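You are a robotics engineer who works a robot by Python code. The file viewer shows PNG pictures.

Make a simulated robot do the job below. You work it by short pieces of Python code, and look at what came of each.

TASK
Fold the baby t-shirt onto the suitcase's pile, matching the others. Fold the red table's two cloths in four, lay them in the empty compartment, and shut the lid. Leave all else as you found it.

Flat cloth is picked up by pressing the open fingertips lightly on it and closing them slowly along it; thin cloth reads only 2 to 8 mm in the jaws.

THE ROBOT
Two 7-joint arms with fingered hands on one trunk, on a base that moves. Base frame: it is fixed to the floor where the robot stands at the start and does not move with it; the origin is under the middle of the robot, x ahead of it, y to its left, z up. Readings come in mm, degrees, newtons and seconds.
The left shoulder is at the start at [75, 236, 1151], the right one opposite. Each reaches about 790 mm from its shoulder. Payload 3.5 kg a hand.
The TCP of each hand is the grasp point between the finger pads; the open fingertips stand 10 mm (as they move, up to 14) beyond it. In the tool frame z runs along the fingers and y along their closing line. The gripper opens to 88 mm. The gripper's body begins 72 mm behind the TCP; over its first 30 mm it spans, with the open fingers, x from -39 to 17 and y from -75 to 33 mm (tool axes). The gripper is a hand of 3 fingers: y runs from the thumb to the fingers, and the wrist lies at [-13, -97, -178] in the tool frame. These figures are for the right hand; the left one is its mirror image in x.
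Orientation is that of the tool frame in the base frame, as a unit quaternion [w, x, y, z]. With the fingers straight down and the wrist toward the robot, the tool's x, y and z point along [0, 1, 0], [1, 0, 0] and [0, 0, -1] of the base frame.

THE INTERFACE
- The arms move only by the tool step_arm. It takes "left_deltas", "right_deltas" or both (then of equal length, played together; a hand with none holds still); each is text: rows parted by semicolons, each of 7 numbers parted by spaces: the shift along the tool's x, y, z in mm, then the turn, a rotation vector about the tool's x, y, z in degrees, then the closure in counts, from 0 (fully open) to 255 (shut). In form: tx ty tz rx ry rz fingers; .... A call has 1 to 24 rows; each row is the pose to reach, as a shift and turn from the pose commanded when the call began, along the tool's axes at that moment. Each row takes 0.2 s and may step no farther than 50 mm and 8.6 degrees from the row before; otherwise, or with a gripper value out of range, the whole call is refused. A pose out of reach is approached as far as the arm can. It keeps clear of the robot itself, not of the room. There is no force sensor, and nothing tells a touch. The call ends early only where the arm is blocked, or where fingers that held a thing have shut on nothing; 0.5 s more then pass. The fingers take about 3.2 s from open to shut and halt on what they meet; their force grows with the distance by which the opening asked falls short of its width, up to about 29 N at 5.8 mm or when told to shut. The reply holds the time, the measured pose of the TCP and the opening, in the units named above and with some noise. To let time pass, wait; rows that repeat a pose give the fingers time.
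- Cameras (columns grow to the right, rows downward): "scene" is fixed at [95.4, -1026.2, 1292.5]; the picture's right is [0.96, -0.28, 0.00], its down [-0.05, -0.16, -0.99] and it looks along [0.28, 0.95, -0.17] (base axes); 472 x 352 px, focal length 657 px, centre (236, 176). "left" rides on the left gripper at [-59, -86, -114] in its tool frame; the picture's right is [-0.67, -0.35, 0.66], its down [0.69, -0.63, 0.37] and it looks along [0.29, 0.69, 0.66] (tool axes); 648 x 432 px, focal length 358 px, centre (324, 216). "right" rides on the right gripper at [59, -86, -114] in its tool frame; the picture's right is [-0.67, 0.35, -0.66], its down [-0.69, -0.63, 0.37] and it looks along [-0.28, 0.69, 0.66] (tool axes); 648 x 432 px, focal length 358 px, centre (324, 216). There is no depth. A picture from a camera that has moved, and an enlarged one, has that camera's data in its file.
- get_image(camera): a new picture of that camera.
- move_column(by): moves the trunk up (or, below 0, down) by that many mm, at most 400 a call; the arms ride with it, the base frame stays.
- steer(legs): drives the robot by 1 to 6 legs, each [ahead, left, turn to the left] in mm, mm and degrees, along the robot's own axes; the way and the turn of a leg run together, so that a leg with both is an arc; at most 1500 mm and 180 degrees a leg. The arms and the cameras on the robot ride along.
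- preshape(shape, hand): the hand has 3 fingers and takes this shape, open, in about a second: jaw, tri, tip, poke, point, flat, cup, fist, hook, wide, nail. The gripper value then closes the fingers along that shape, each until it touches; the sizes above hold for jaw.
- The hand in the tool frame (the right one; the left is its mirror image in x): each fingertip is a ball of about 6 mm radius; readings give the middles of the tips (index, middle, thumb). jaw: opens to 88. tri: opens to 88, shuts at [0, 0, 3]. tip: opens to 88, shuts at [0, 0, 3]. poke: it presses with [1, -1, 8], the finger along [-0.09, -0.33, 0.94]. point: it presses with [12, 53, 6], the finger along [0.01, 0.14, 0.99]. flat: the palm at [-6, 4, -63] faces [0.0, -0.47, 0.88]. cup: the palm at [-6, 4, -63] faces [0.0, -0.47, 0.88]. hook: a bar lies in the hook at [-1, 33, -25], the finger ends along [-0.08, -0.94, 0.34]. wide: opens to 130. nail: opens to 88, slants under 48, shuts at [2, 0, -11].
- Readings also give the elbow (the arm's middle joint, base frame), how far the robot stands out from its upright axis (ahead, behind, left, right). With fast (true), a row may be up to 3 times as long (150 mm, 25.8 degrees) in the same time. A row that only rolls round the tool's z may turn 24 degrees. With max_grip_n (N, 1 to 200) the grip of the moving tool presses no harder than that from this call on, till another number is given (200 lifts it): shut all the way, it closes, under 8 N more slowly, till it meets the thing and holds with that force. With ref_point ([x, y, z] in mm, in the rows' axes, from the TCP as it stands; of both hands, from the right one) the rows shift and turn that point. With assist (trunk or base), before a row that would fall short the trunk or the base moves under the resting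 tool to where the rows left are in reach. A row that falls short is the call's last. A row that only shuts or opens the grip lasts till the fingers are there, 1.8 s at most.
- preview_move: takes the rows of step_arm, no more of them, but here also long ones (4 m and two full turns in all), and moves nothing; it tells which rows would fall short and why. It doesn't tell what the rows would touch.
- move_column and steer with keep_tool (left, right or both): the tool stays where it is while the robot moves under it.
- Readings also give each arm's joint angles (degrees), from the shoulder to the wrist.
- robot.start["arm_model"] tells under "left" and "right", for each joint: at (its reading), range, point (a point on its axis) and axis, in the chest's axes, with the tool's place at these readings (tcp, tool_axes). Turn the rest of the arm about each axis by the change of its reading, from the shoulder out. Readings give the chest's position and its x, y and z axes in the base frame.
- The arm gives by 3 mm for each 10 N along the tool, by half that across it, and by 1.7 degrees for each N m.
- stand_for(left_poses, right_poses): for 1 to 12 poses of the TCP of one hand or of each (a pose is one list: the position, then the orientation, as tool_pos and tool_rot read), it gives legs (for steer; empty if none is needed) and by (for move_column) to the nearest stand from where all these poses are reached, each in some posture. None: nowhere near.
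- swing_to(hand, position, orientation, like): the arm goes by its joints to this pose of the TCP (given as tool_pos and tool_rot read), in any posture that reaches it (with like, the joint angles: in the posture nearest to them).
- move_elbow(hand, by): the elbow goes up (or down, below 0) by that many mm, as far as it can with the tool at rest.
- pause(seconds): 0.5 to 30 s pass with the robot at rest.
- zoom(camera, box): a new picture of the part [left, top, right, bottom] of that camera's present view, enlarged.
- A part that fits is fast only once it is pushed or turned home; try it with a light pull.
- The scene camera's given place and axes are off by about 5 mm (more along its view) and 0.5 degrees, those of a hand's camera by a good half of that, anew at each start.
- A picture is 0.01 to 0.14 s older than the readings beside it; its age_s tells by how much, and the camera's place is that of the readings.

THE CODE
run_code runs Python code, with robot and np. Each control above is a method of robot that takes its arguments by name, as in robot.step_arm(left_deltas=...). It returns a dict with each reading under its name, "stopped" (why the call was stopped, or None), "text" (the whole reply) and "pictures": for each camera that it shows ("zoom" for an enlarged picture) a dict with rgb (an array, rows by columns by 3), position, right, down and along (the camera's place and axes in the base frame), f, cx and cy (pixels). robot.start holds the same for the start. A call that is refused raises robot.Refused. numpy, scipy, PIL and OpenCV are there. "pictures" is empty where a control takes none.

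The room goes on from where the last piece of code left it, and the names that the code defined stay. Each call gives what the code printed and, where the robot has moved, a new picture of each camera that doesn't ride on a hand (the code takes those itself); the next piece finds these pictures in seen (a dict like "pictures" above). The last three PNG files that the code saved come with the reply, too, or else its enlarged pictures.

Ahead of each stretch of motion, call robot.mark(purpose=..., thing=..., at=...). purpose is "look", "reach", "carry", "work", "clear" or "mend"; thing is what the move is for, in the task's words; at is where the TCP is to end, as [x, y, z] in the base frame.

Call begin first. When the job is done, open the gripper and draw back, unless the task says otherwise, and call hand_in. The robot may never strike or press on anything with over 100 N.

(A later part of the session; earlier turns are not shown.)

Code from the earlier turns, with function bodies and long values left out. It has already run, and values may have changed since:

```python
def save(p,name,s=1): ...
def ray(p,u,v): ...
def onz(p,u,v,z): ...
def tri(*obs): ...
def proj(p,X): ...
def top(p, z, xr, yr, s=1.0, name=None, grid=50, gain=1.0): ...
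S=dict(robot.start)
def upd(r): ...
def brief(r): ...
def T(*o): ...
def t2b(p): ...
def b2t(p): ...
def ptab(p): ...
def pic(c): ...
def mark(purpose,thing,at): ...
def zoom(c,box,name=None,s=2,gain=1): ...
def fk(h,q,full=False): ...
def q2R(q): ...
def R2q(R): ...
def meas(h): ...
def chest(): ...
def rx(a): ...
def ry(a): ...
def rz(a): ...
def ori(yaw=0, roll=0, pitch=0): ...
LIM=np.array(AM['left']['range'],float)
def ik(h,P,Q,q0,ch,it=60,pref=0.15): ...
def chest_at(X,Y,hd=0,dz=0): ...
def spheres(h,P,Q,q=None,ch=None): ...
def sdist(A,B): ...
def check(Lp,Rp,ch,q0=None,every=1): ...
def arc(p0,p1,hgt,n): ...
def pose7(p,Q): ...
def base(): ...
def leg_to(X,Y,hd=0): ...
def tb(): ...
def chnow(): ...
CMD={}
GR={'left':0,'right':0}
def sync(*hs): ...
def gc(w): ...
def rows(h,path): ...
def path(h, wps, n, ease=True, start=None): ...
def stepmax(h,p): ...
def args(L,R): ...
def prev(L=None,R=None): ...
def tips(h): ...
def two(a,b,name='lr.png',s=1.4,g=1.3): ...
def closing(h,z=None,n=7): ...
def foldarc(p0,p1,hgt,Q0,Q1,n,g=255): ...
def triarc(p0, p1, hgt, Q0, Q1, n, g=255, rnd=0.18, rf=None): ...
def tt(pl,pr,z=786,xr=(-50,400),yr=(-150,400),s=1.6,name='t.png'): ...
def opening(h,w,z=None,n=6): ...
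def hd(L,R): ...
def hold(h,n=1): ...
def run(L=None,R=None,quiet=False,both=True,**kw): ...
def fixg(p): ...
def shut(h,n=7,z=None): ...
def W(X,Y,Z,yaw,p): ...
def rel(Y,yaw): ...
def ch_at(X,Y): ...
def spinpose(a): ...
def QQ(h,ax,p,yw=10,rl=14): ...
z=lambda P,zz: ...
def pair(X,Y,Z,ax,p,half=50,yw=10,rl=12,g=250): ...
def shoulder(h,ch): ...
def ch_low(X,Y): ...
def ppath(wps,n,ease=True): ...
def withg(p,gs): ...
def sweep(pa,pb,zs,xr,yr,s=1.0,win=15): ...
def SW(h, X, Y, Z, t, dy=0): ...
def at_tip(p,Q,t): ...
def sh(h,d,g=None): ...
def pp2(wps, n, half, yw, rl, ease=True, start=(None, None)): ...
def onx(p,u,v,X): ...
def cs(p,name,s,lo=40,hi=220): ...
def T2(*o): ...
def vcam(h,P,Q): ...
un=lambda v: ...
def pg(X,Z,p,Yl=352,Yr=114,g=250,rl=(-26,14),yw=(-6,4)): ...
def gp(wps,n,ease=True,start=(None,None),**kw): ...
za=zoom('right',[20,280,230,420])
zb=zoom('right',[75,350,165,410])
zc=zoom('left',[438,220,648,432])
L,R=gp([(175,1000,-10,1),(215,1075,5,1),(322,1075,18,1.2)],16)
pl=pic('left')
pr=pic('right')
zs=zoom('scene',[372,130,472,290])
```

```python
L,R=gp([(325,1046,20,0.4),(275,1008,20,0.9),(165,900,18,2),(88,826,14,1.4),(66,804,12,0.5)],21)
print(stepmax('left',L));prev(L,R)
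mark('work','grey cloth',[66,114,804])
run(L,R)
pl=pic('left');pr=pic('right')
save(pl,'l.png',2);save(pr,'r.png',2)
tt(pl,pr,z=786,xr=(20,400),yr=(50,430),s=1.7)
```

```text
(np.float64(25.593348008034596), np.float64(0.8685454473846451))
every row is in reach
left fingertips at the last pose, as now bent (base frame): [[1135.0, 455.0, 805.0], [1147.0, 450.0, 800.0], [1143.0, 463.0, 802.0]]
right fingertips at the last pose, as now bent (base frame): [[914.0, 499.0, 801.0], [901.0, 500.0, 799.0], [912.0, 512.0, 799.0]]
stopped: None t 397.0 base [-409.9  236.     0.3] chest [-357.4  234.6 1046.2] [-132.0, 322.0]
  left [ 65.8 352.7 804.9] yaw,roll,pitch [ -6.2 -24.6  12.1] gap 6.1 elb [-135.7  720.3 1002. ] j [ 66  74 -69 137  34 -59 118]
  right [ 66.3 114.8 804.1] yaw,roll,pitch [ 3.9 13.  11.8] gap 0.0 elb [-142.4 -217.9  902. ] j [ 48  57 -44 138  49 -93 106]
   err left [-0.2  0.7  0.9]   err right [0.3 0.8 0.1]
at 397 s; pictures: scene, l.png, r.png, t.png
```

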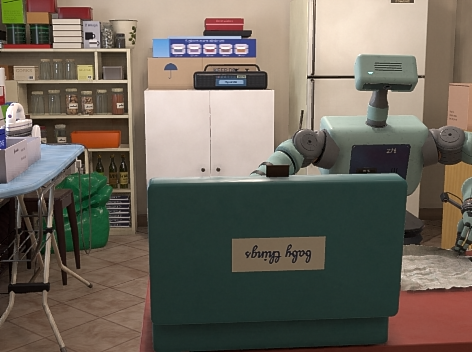

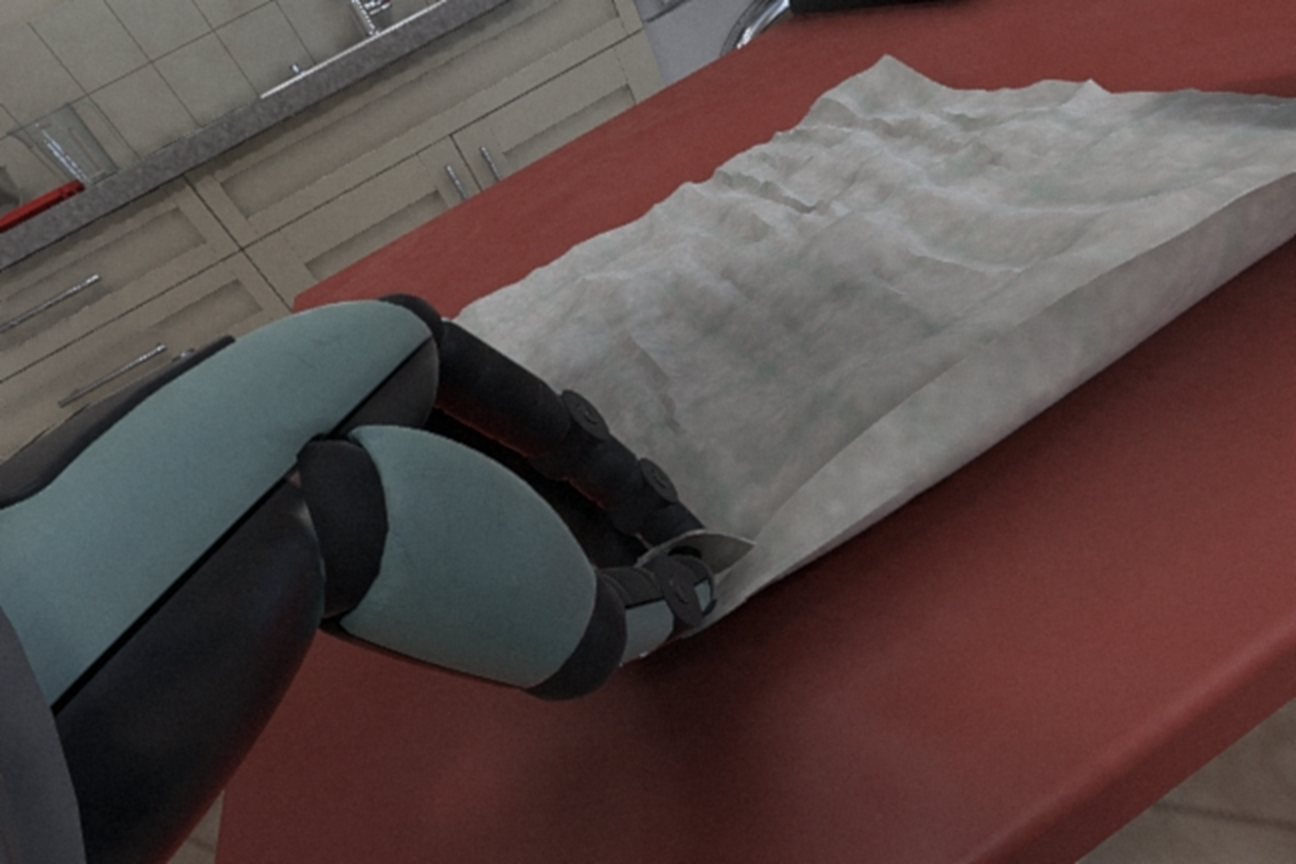

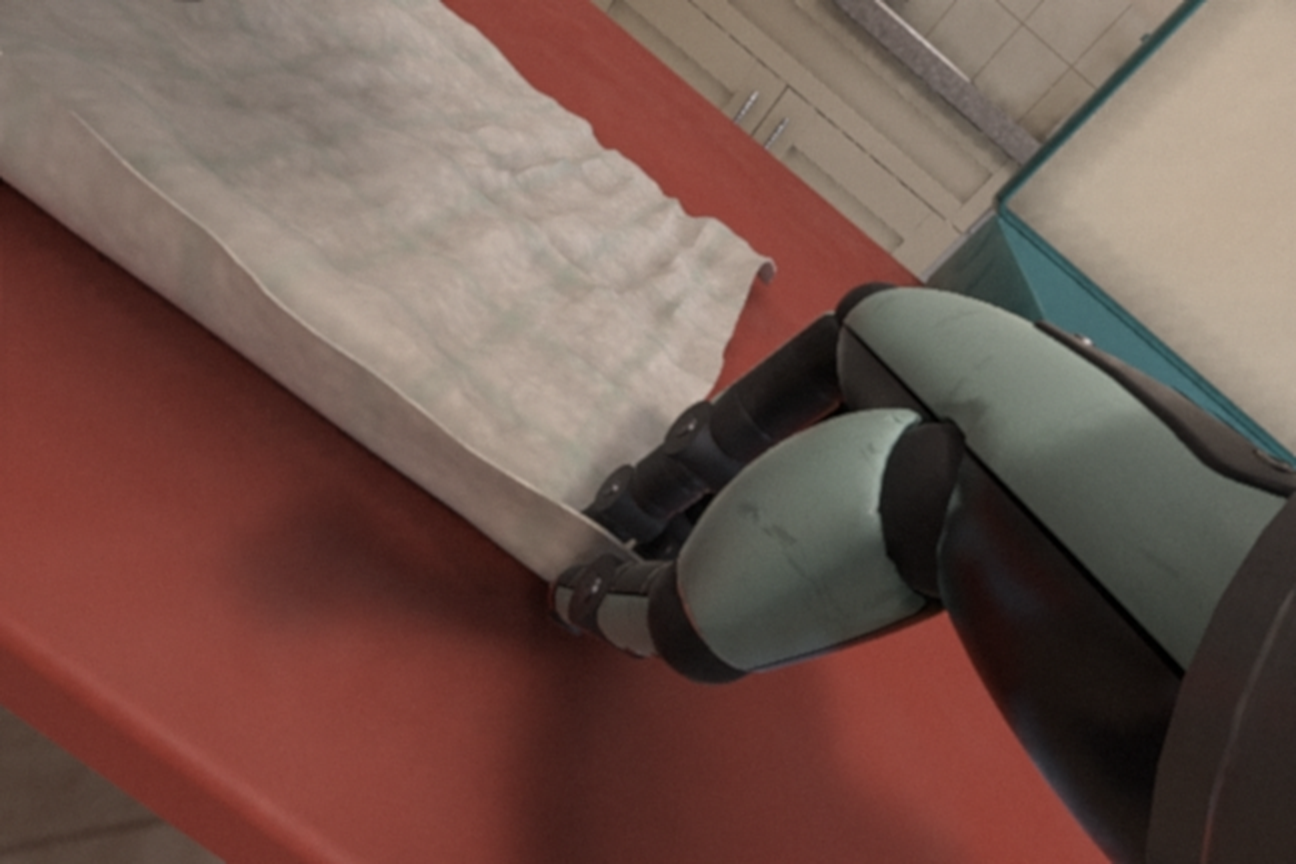

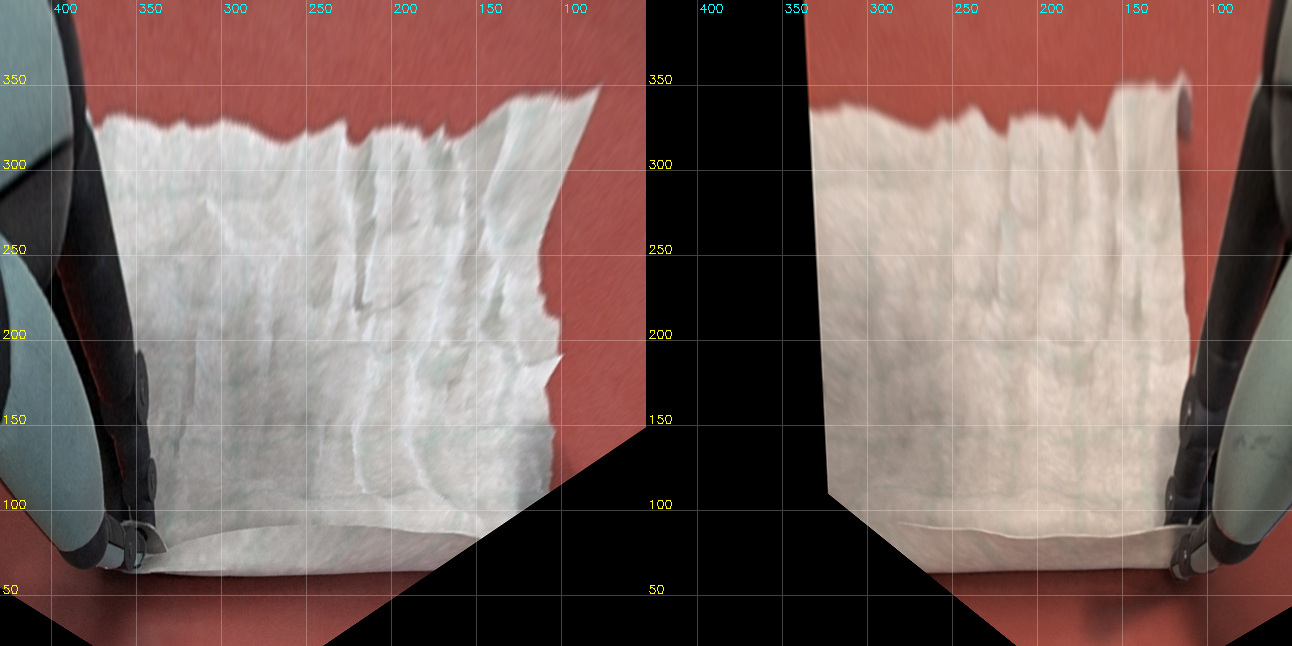

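```python
L,R=gp([(125,858,6,1.3),(190,898,-5,1.3),(255,876,-15,1.2),(292,830,-22,1)],18,Yl=358,Yr=120)
print(stepmax('left',L));prev(L,R)
mark('work','grey cloth',[302,120,802])
run(L,R)
pl=pic('left');pr=pic('right')
save(pl,'l.png',2);save(pr,'r.png',2)
tt(pl,pr,z=786,xr=(130,400),yr=(50,430),s=1.7)
```

```text
(np.float64(21.565729528482194), np.float64(2.9549011844029427))
every row is in reach
left fingertips at the last pose, as now bent (base frame): [[1098.0, 232.0, 827.0], [1111.0, 230.0, 822.0], [1107.0, 240.0, 831.0]]
right fingertips at the last pose, as now bent (base frame): [[878.0, 277.0, 826.0], [864.0, 280.0, 823.0], [875.0, 290.0, 831.0]]
stopped: None t 401.6 base [-409.9  236.     0.3] chest [-355.6  234.7 1046.8] [-132.0, 322.0]
  left [293.3 358.4 830.2] yaw,roll,pitch [ -6.2 -28.2 -22.1] gap 6.1 elb [  -7.3  545.5 1030. ] j [ 95  40 -71  44 126 -74  48]
  right [293.2 120.3 830.3] yaw,roll,pitch [  4.4  15.5 -21.9] gap 0.0 elb [ -3.2 -41.4 998. ] j [ 89  30 -42  44  96 -95  57]
   err left [1.3 0.4 0.2]   err right [1.2 0.3 0.3]
at 402 s; pictures: scene, l.png, r.png, t.png
```

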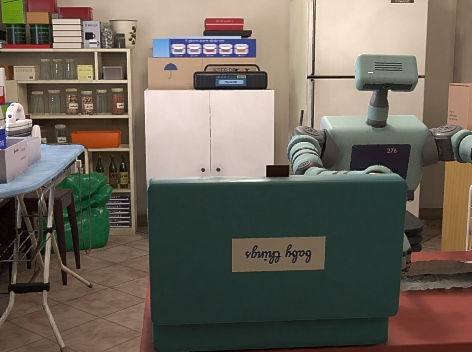

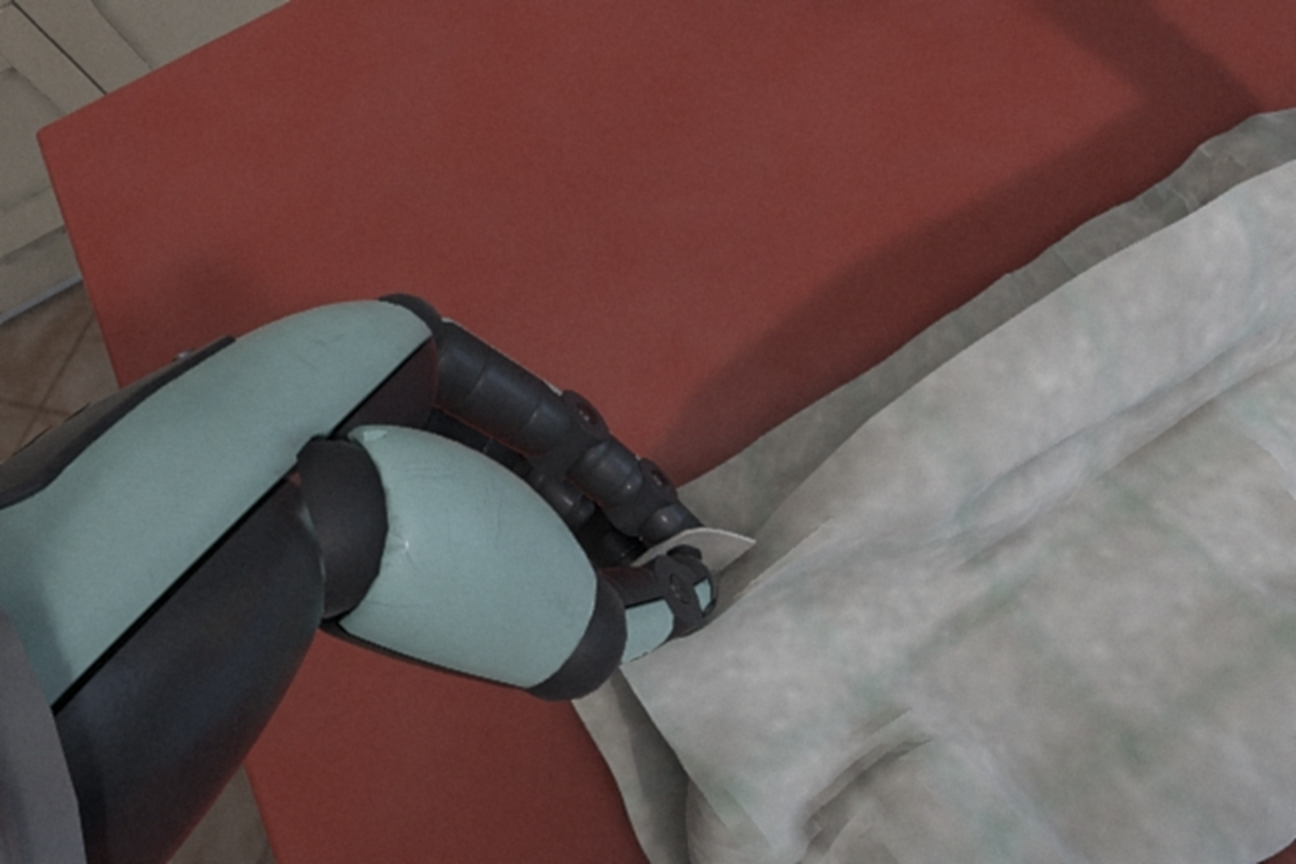

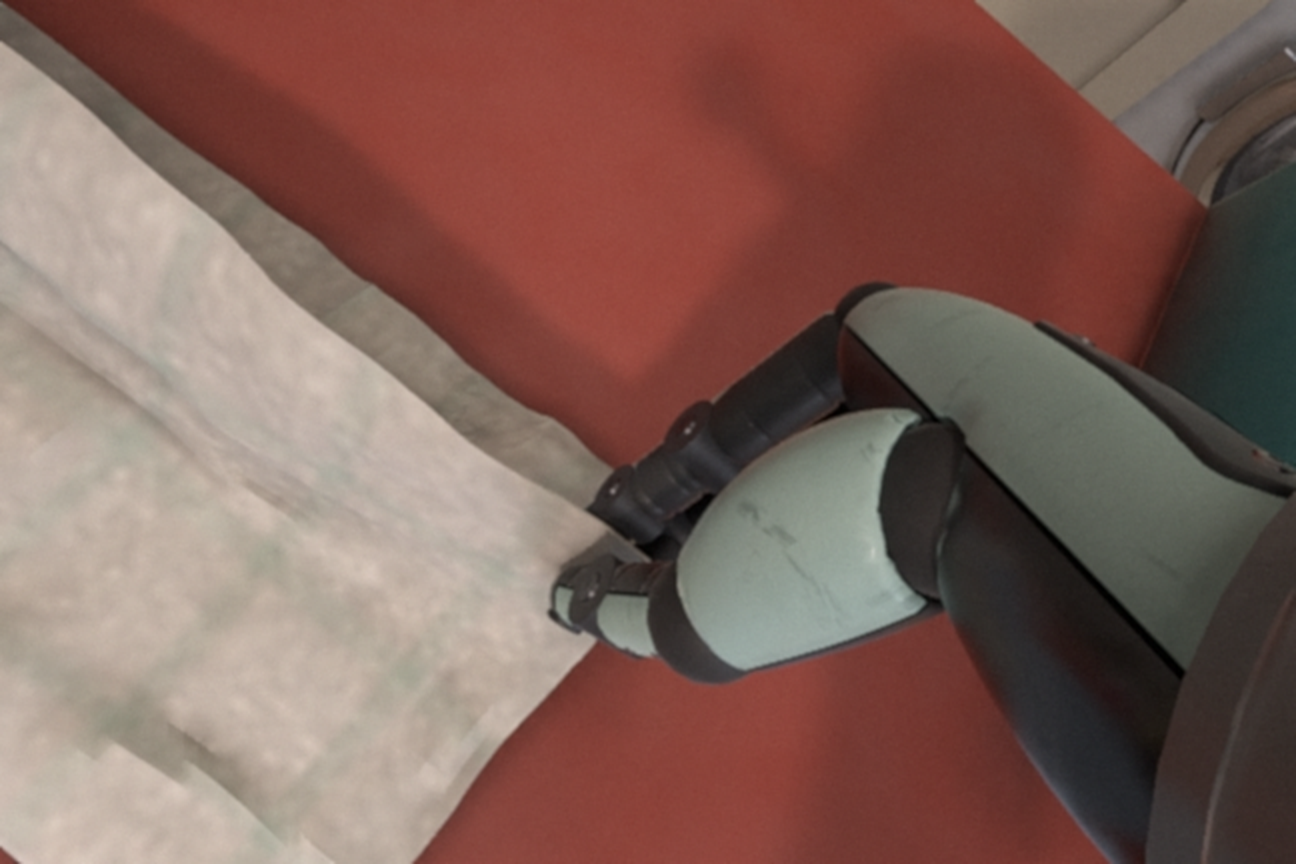

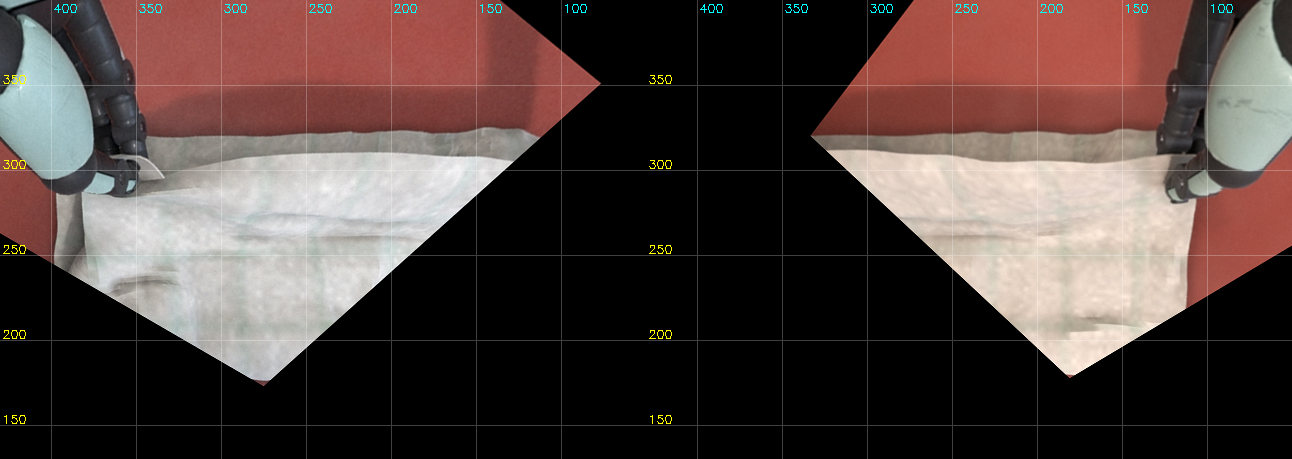

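```python
L,R=gp([(302,799,-22,1)],5,Yl=360,Yr=121)
run(L,R,quiet=True)
g=gc(28)
L,R=gp([(303,803,-20,1)],6,False,Yl=360,Yr=121,g=g)
a_,b_=gp([(322,806,-12,1)],4,True,(L[-1],R[-1]),Yl=378,Yr=116,g=g);L+=a_;R+=b_
a_,b_=gp([(325,835,-8,1)],4,True,(L[-1],R[-1]),Yl=382,Yr=114,g=g);L+=a_;R+=b_
prev(L,R)
mark('clear','grey cloth',R[-1][0])
run(L,R)
pl=pic('left');pr=pic('right')
save(pl,'l.png',2);save(pr,'r.png',2)
tt(pl,pr,z=790,xr=(130,400),yr=(50,430),s=1.7)
```

```text
every row is in reach
left fingertips at the last pose, as now bent (base frame): [[1116.0, 195.0, 834.0], [1128.0, 192.0, 828.0], [1123.0, 204.0, 835.0]]
right fingertips at the last pose, as now bent (base frame): [[865.0, 245.0, 832.0], [852.0, 247.0, 829.0], [863.0, 258.0, 834.0]]
stopped: None t 407.5 base [-409.9  236.     0.3] chest [-355.6  234.6 1046.8] [-132.0, 322.0]
  left [324.9 382.  834.8] yaw,roll,pitch [ -6.1 -27.1  -7.9] gap 26.2 elb [ -16.7  573.2 1027. ] j [ 92  45 -71  50 118 -58  39]
  right [325.9 114.6 834.8] yaw,roll,pitch [ 3.9 14.6 -7.8] gap 25.8 elb [ -9.3 -62.9 986. ] j [ 85  34 -43  52  84 -80  54]
   err left [-0.1  0.  -0.2]   err right [ 0.9  0.6 -0.2]
at 408 s; pictures: scene, l.png, r.png, t.png
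```

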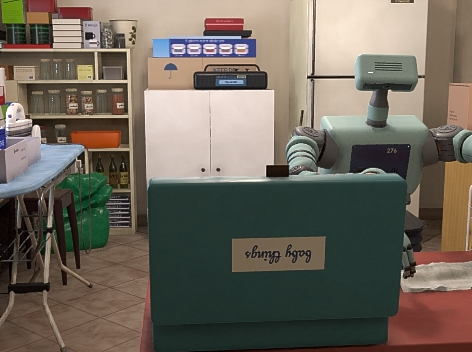

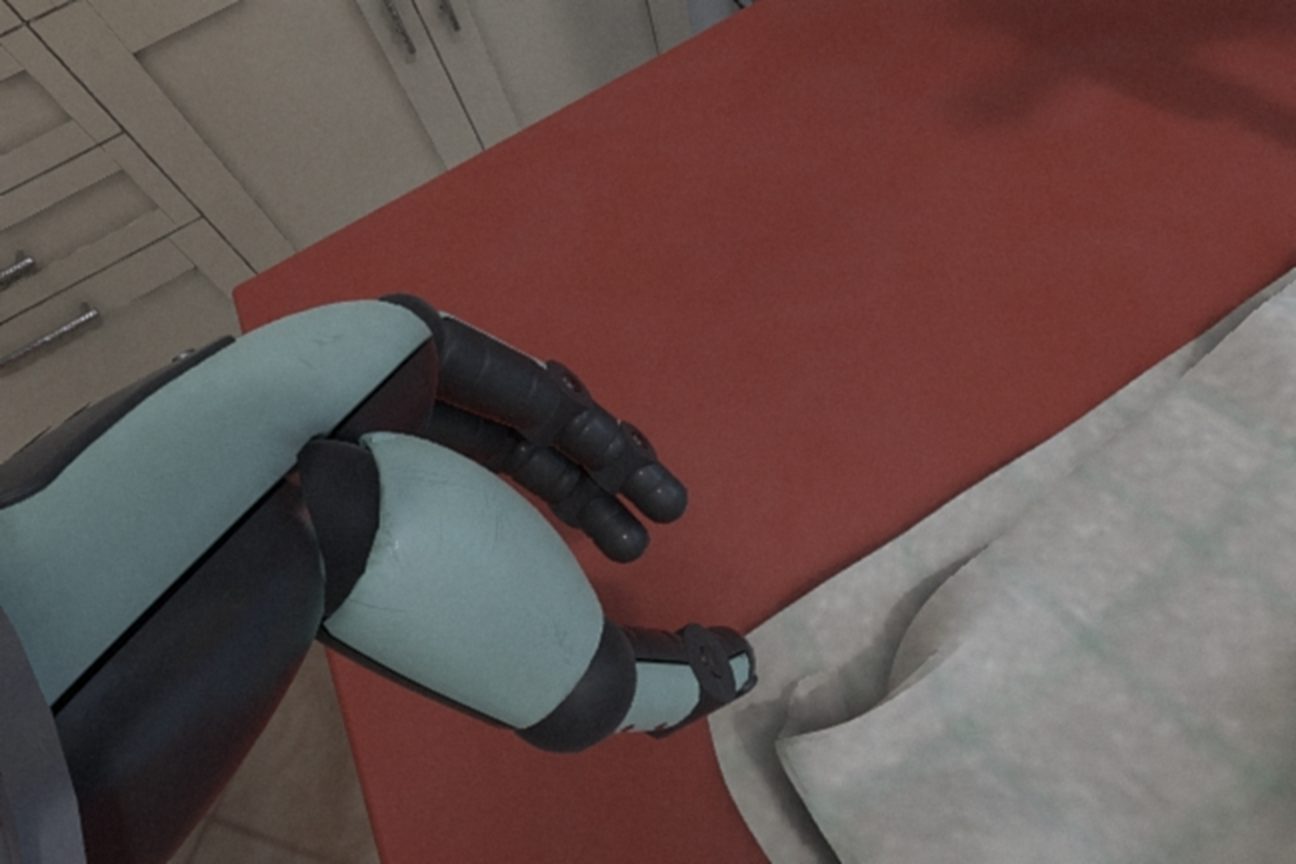

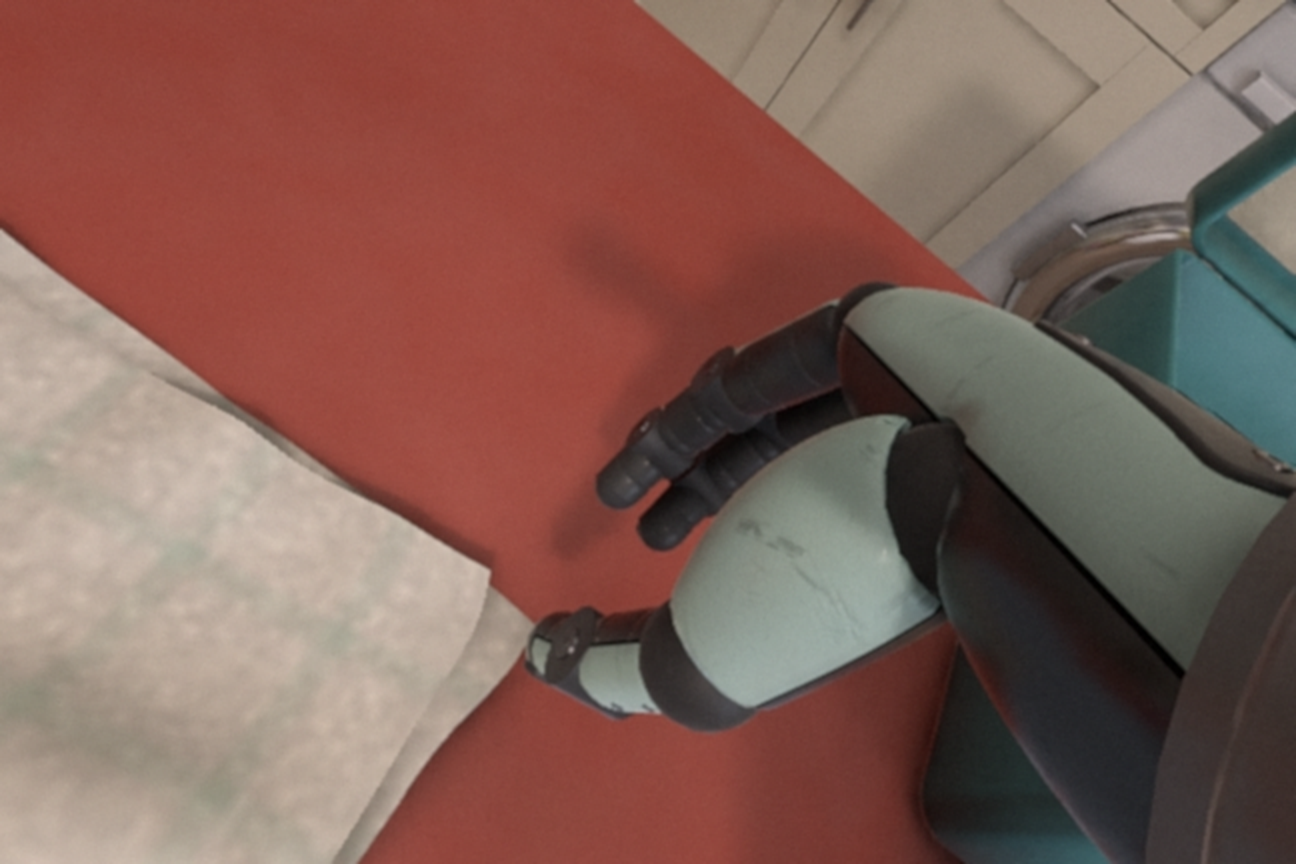

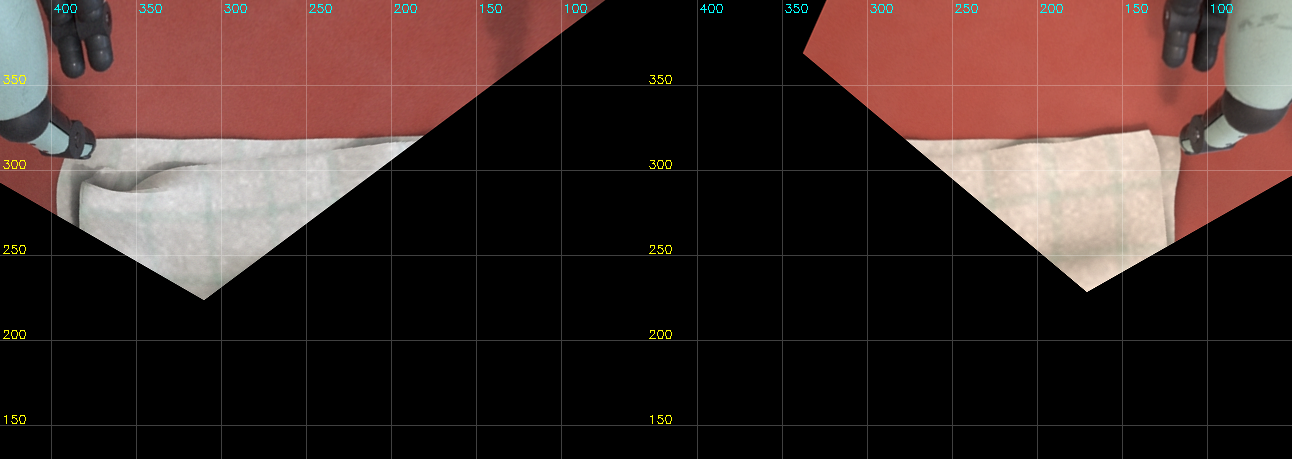

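```python
import inspect
print(base(), meas('left'), meas('right'))
```

```text
(np.float64(-409.93024379083056), np.float64(236.04257079092784), np.float64(0.30000000000001137)) (array([324.9, 382. , 834.8]), array([[ 0. ,  1. , -0.2],
       [ 0.9, -0.1, -0.4],
       [-0.5, -0.1, -0.9]])) (array([325.9, 114.6, 834.8]), array([[-0. ,  1. , -0.1],
       [ 1. ,  0.1,  0.2],
       [ 0.3, -0.1, -1. ]]))
at 408 s; pictures: none, as the robot has not moved
```

```python
pl=pic('left');pr=pic('right')
cs(pl,'a.png',2,20,220);cs(pr,'b.png',2,20,220)
tt(pl,pr,784,(50,450),(20,500),1.8)
```

```text
at 408 s; pictures: a.png, b.png, t.png
```

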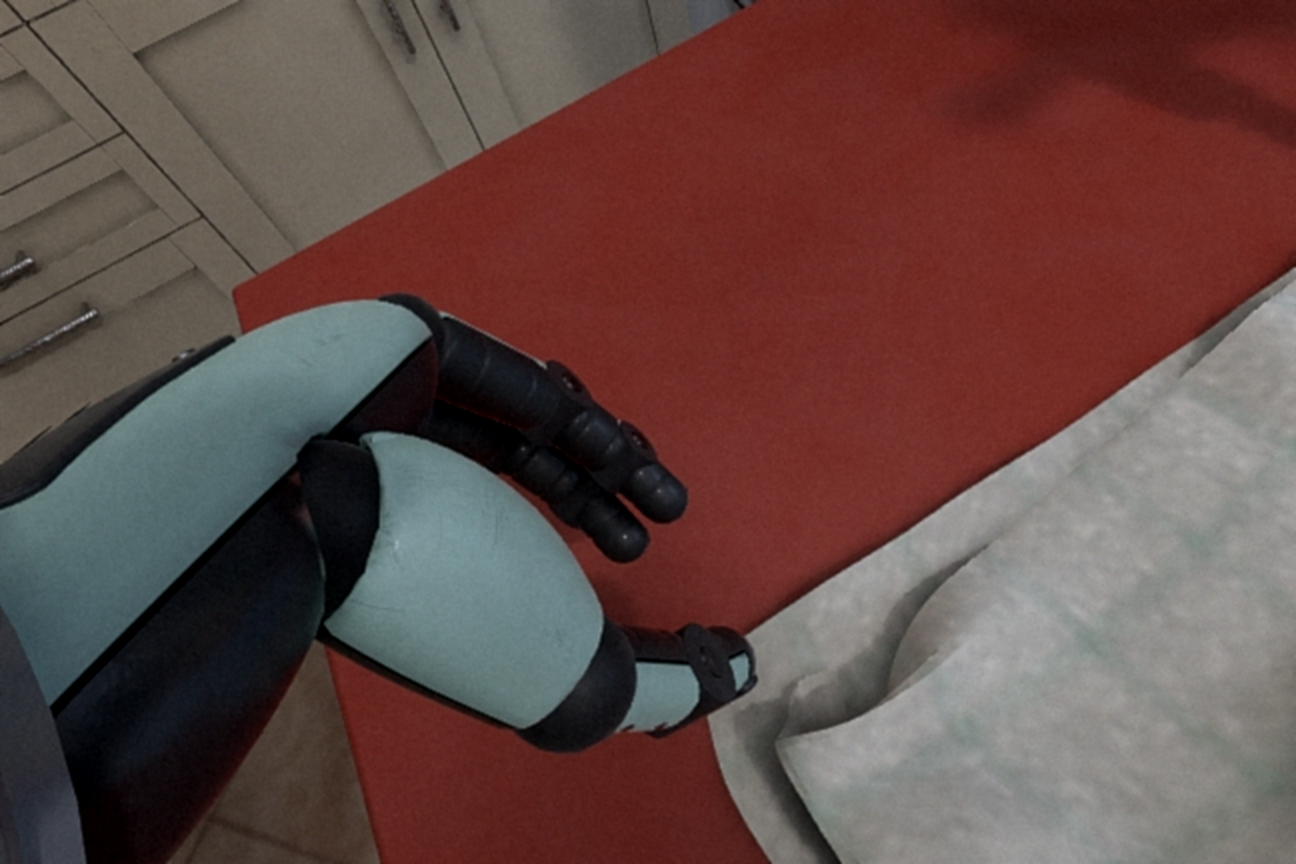

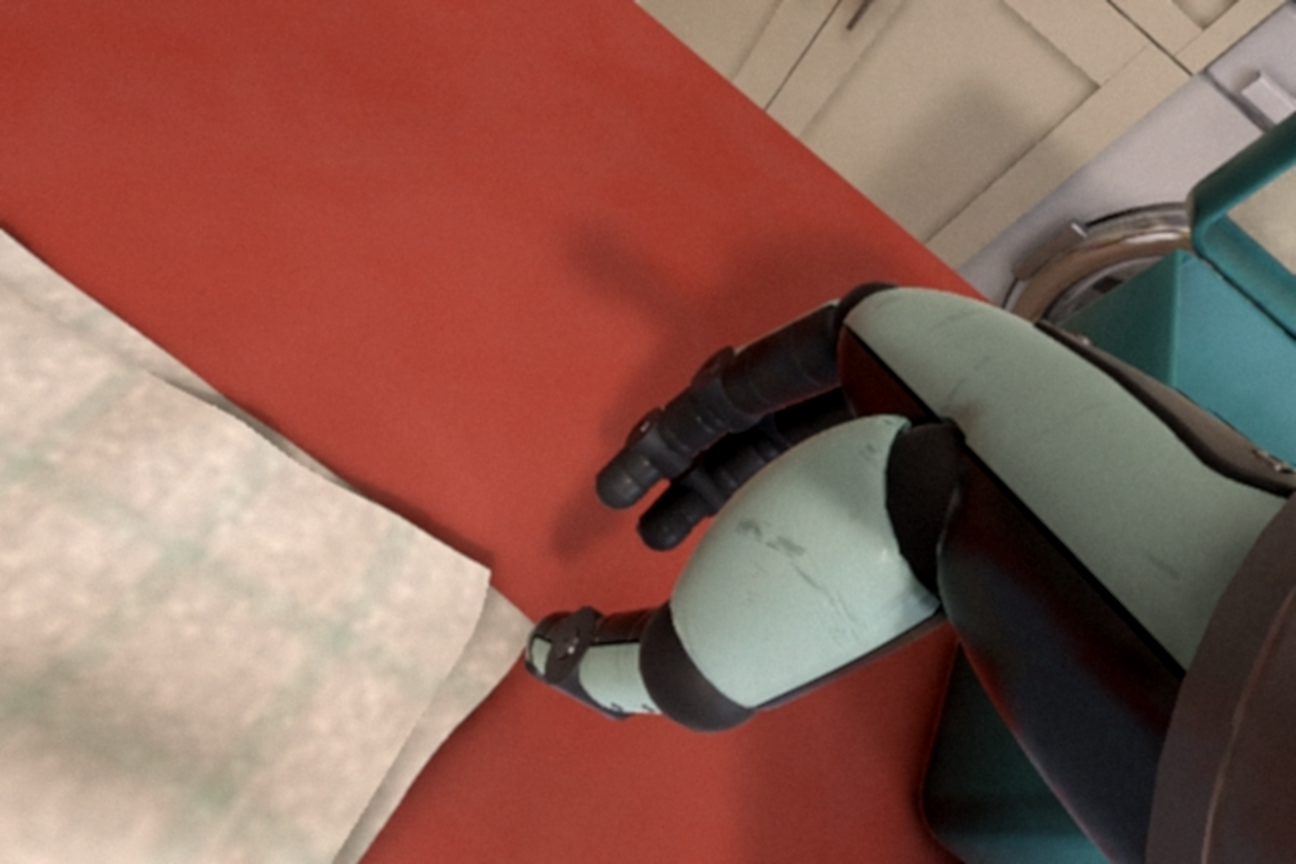

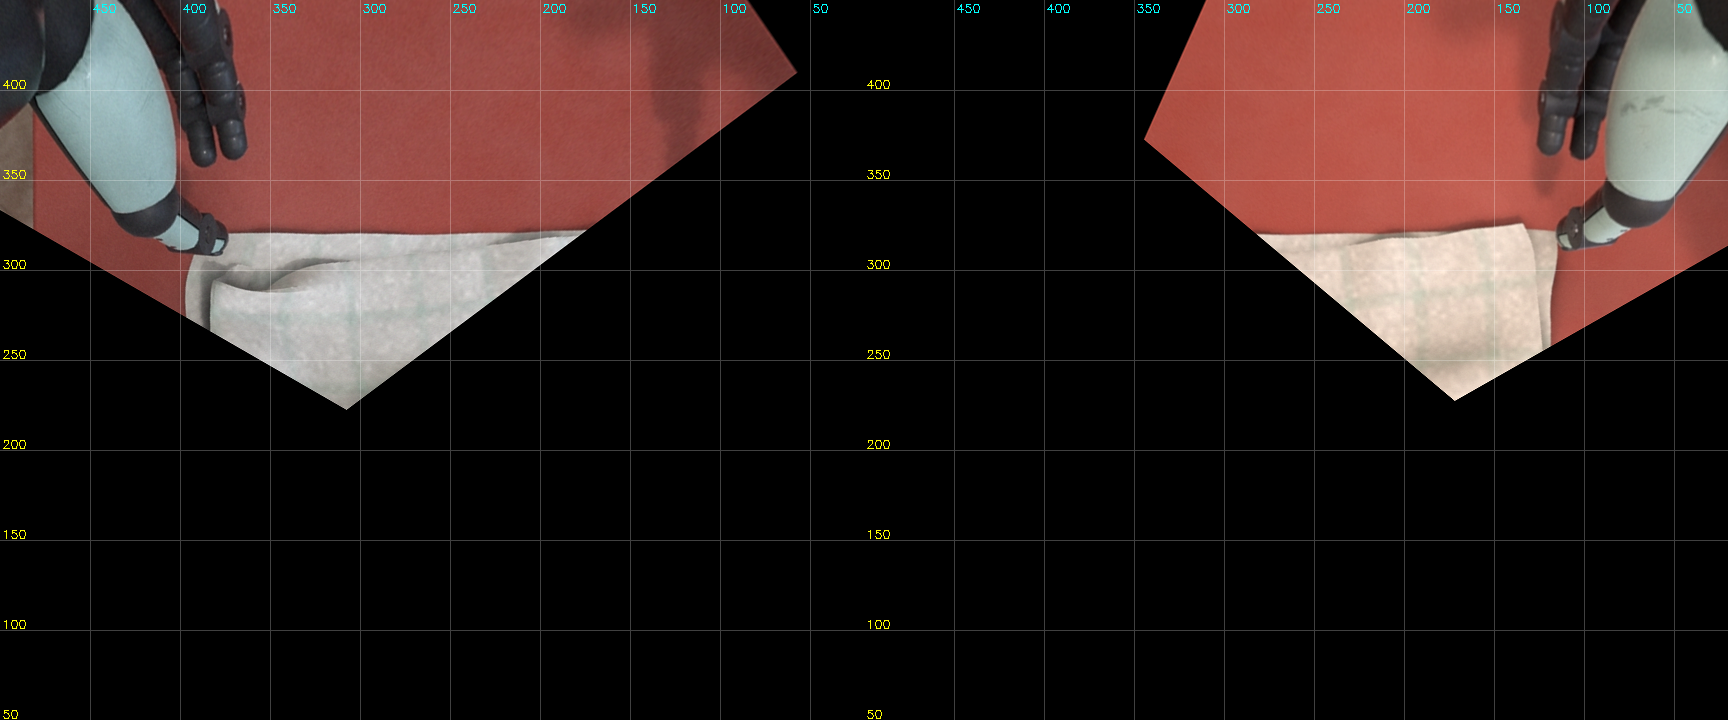

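```python
z1=zoom('left',[340,250,560,432]); cs(z1,'a.png',2,30,190)
z2=zoom('scene',[100,130,472,352]); cs(z2,'b.png',2,0,255)
print(z1['rgb'].shape,z2['rgb'].shape)
for P in [(178,117,780),(320,117,780),(320,397,780),(178,397,780)]:
    print(proj(z2,np.array(P,float)))
```

```text
(432, 648, 3) (352, 472, 3)
[353.8 249.1]
[378.1 273.3]
[525.5 268.3]
[489.3 244.9]
at 408 s; pictures: a.png, b.png
```

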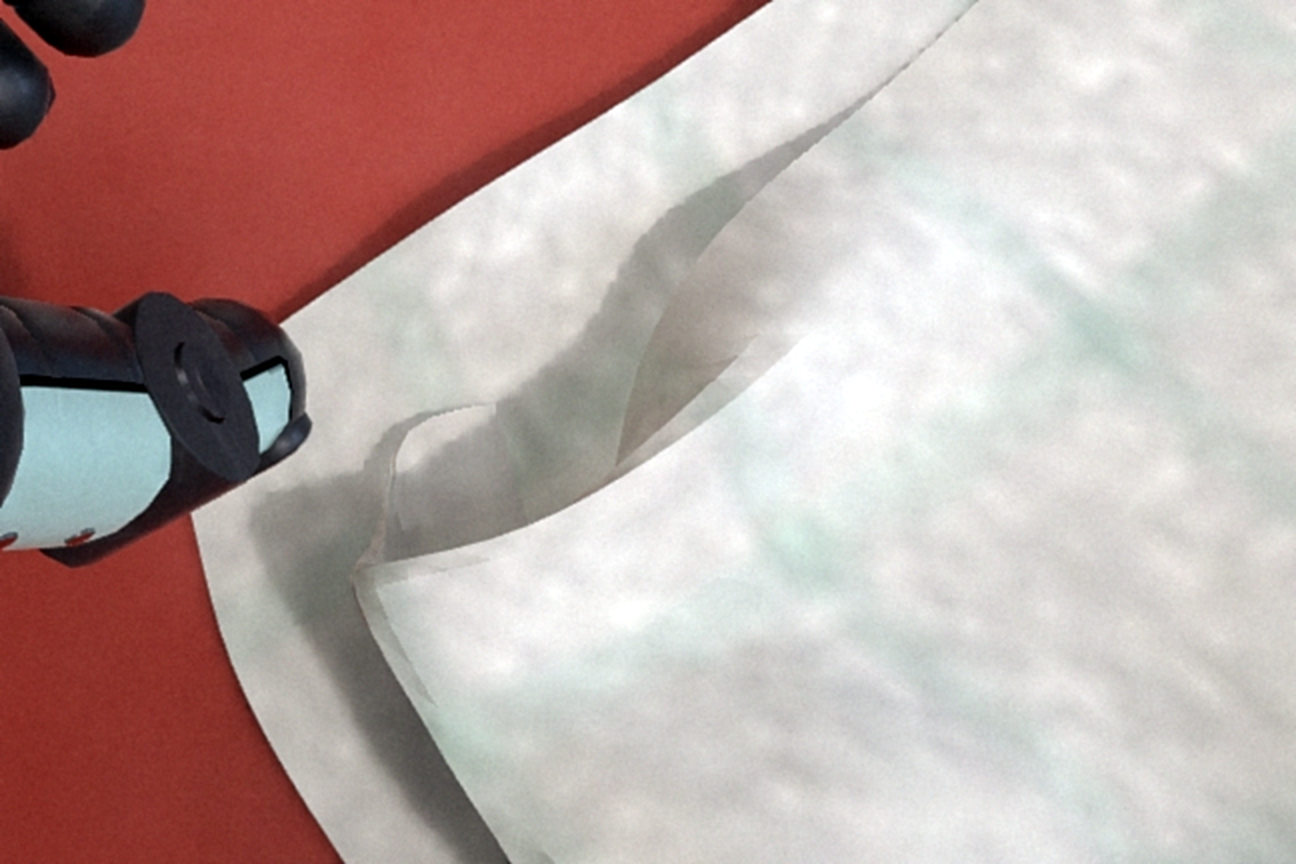

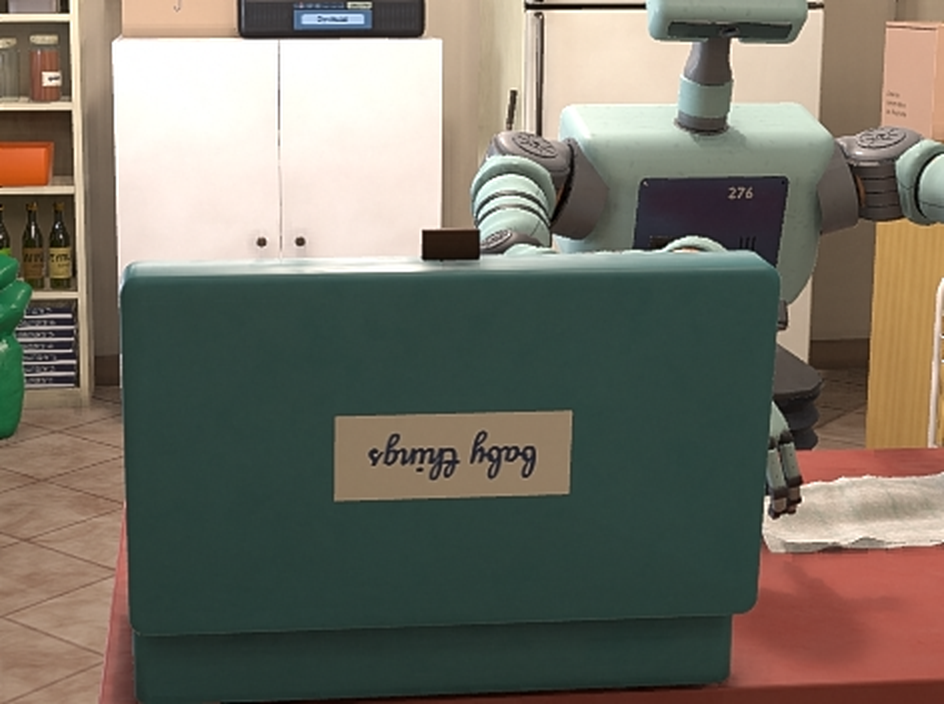

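```python
np.set_printoptions(precision=1,suppress=True)
for nme,(u,v),zz in [('tip',(497,402),788),('side1',(410,420),790),('side2',(385,480),792),('shadow ridge',(250,510),784),('lower side',(215,600),783),('lower far',(400,245),783),('far edge1',(615,470),788),('far2',(700,260),788),('far3',(860,100),787),('back',(520,520),787)]:
    print(nme,onz(z1,u/2,v/2,zz))
for zz in (788,795,800,805,810): print(zz,onz(z1,355/2,575/2,zz),onz(z1,615/2,475/2,zz),onz(z1,510/2,862/2,zz))
print(z1['position'])
print(tips('left'));print(tips('right'))
print(onz(pr,558/2,548/2,779))
print(S['left_joint angles'],S['right_joint angles'],LIM)
```

```text
tip [299.8 359.2 788. ]
side1 [302.6 368.  790. ]
side2 [298.7 373.8 792. ]
shadow ridge [305.5 386.9 784. ]
lower side [300.2 394.9 783. ]
lower far [320.8 356.7 783. ]
far edge1 [288.1 353.6 788. ]
far2 [300.2 332.6 788. ]
far3 [304.9 306.5 787. ]
back [289.4 364.3 787. ]
788 [293.6 381.4 788. ] [287.7 353.9 788. ] [266.2 383.5 788. ]
795 [292.3 381.6 795. ] [286.6 355.2 795. ] [265.9 383.7 795. ]
800 [291.3 381.8 800. ] [285.8 356.1 800. ] [265.6 383.8 800. ]
805 [290.4 382.  805. ] [285. 357. 805.] [265.4 383.9 805. ]
810 [289.4 382.1 810. ] [284.2 358.  810. ] [265.2 384.  810. ]
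[257.8 387.8 973.9]
[[344.4 373.4 831.6]
 [345.  386.8 824.8]
 [304.1 382.8 834.5]]
[[345.  121.7 830.3]
 [345.2 108.6 826.6]
 [306.4 114.2 834.7]]
[345.6 122.8 779. ]
[92.2, 44.7, -70.9, 50.2, 117.6, -57.8, 38.9] [85.3, 33.6, -42.7, 52.0, 83.9, -79.6, 53.8] [[ -66.  170.]
 [ -23.  147.]
 [-147.  147.]
 [   2.  144.]
 [-164.  164.]
 [-164.  164.]
 [-172.  172.]]
at 408 s; pictures: none, as the robot has not moved
```

```python
print(S['left_fingertips'],S['right_fingertips'],CMD['left'][0],CMD['right'][0],GR)
for t_ in tips('left'): print(2*proj(pl,t_))
def attip(h,P,Q,k,tl=None):
    tl=np.array(S[h+'_fingertips'][k]) if tl is None else np.array(tl,float)
    return np.array(P,float)-Q@tl
Qs=ori(-8,-24,-18)
for bx,by in [(-325,215),(-300,225)]:
    ch=ch_low(bx,by); print(bx,by)
    Lp=[(attip('left',(296,365,787),Qs,1,(9,26,6)),Qs),(attip('left',(314,389,787),Qs,1,(9,26,6)),Qs),
        (np.array([300,300,860.]),ori(-40,-10,-5)),SW('left',303,143,790,0,10),SW('left',303,200,880,-5,10),SW('left',303,257,905,-10,10),SW('left',303,330,875,-20,10),SW('left',303,385,800,-28,10)]
    Rp=[(np.array([240,215,790.]),ori(25,0,0))]*2+[(np.array([220,170,850.]),ori(55,0,0)),SW('right',198,140,790,0,-10),SW('right',198,200,880,-5,-10),SW('right',198,257,905,-10,-10),SW('right',198,330,875,-20,-10),SW('right',198,385,800,-28,-10)]
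    check(Lp,Rp,ch)
```

```text
[[-5.7, 20.5, 3.3], [9.4, 20.7, 3.3], [0.2, -20.5, 3.5]] [[5.1, 20.0, 3.2], [-8.5, 19.8, 3.5], [0.2, -19.3, 2.9]] [325. 382. 835.] [325. 114. 835.] {'left': np.float64(173.86363636363637), 'right': np.float64(173.86363636363637)}
[663.1 487.7]
[620.1 529. ]
[719.6 651.1]
-325 215
0 l e0 q[ 82  62 -67  91 106 -65  66] mg53 el[  25  637 1016] | r e0 q[ 78  35 -59 101  68 -89  79] mg43 el[  62 -107  938] | d106
1 l e0 q[ 79  61 -62  85 108 -69  61] mg56 el[  24  637 1004] | r e0 q[ 78  36 -60 101  68 -88  79] mg43 el[  63 -108  942] | d131
2 l e0 q[ 86  50 -56  83 106 -76  34] mg58 el[  60  583 1007] | r e0 q[ 80  50 -54 106  92 -76  37] mg38 el[  48 -170  982] | d87
3 l e0 q[ 86  18 -49  53 104 -77 -17] mg41 el[ 81 428 955] | r e0 q[ 69  51 -51 101 106 -74  -3] mg43 el[  24 -188  943] | d42
4 l e0 q[ 85  29 -40  66 112 -88  -9] mg52 el[ 83 487 972] | r e0 q[ 87  44 -55  98 112 -84  14] mg46 el[  70 -134 1005] | d40
5 l e0 q[ 80  35 -30  71 118 -94 -10] mg46 el[ 72 527 961] | r e0 q[ 97  34 -58  89 114 -90  20] mg50 el[  91  -69 1035] | d40
6 l e0 q[ 67  37 -16  71 124 -97 -21] mg40 el[ 40 563 913] | r e0 q[104  16 -64  70 112 -96  22] mg39 el[  89   34 1039] | d40
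7 l e0 q[  59   32   -3   60  126 -105  -35] mg38 el[ 14 558 869] | r e0 q[104  -6 -66  40 104 -95  13] mg17 el[  48  135 1011] | d40
-300 225
0 l e0 q[ 84  65 -71  98 103 -63  72] mg46 el[  44  655 1026] | r e0 q[ 76  38 -60 108  68 -91  84] mg36 el[  82 -113  938] | d106
1 l e0 q[ 80  64 -66  92 106 -65  66] mg52 el[  41  658 1016] | r e0 q[ 77  39 -61 108  68 -90  84] mg36 el[  83 -114  943] | d131
2 l e0 q[ 87  53 -60  91 104 -73  39] mg53 el[  80  604 1018] | r e0 q[ 79  54 -54 113  91 -75  41] mg31 el[  63 -178  987] | d87
3 l e0 q[ 86  21 -54  62 104 -73 -10] mg44 el[106 454 954] | r e0 q[ 68  55 -52 108 105 -71  -1] mg36 el[  37 -198  950] | d42
4 l e0 q[ 85  32 -45  74 112 -83  -5] mg52 el[106 513 975] | r e0 q[ 87  49 -56 106 112 -82  17] mg38 el[  88 -143 1012] | d40
5 l e0 q[ 79  39 -35  80 118 -88  -7] mg46 el[ 91 556 963] | r e0 q[ 98  38 -60  97 114 -88  24] mg47 el[ 112  -78 1042] | d40
6 l e0 q[ 65  41 -21  80 124 -91 -18] mg40 el[ 53 593 910] | r e0 q[104  20 -67  79 113 -94  28] mg43 el[ 118   24 1046] | d40
7 l e0 q[ 53  35  -7  71 128 -99 -33] mg36 el[ 19 588 856] | r e0 q[103   1 -70  55 106 -95  22] mg24 el[  89  115 1010] | d40
at 408 s; pictures: none, as the robot has not moved
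```

```python
mark('reach','grey cloth',(325,382,835))
r=robot.steer(legs=[leg_to(-320,215,0)],keep_tool='both'); upd(r); print(r['stopped'],base()); sync()
Qs=ori(-8,-24,-18)
Pl=attip('left',(302,366,815),Qs,1,(9.4,24,3.3))
mark('reach','grey cloth',Pl)
L=path('left',[(Pl,Qs,gc(34))],6)
R=path('right',[((280,165,838),ori(14,8,0),gc(45)),((240,215,815),ori(25,0,0),gc(60))],6)
print(stepmax('left',L),stepmax('right',R),hd(L,R))
run(L,R)
pl2=pic('left');pr2=pic('right')
print(tips('left'),tips('right'),S['left_fingertips'],S['right_fingertips'])
cs(pl2,'a.png',2,20,220);cs(pr2,'b.png',2,20,240)
z1=zoom('left',[250,190,490,350]); cs(z1,'c.png',2,30,200)
```

```text
None (np.float64(-327.49240862584384), np.float64(212.50656999830215), np.float64(-0.19999999999998863))
(np.float64(10.317353388705218), np.float64(2.2786003693891588)) (np.float64(28.327529485174615), np.float64(6.018435600766625)) 106
stopped: None t 412.7 base [-327.5  212.5   -0.2] chest [-267.1  214.  1046.5] [-132.0, 322.0]
  left [281.4 361.3 829.2] yaw,roll,pitch [ -8.  -24.1 -18. ] gap 33.1 elb [  29.8  633.1 1063. ] j [ 93  64 -80  90 112 -60  64]
  right [240.7 214.8 814.8] yaw,roll,pitch [24.8 -0.1 -0.1] gap 61.2 elb [  63.2 -106.   949. ] j [ 78  36 -56 103  71 -94  80]
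   err left [ 0.9 -0.4  0.3]   err right [ 0.7 -0.2 -0.2]
[[300.7 352.1 821.9]
 [301.9 365.7 815.6]
 [257.1 363.6 834.3]] [[270.  235.4 811.7]
 [277.  220.3 811.9]
 [206.6 198.7 812.1]] [[-5.6, 21.7, 3.2], [9.3, 23.0, 3.3], [0.1, -24.7, 2.9]] [[6.4, 35.2, 3.0], [-10.2, 35.3, 2.8], [-0.3, -37.7, 2.8]]
at 413 s; pictures: scene, a.png, b.png, c.png
```

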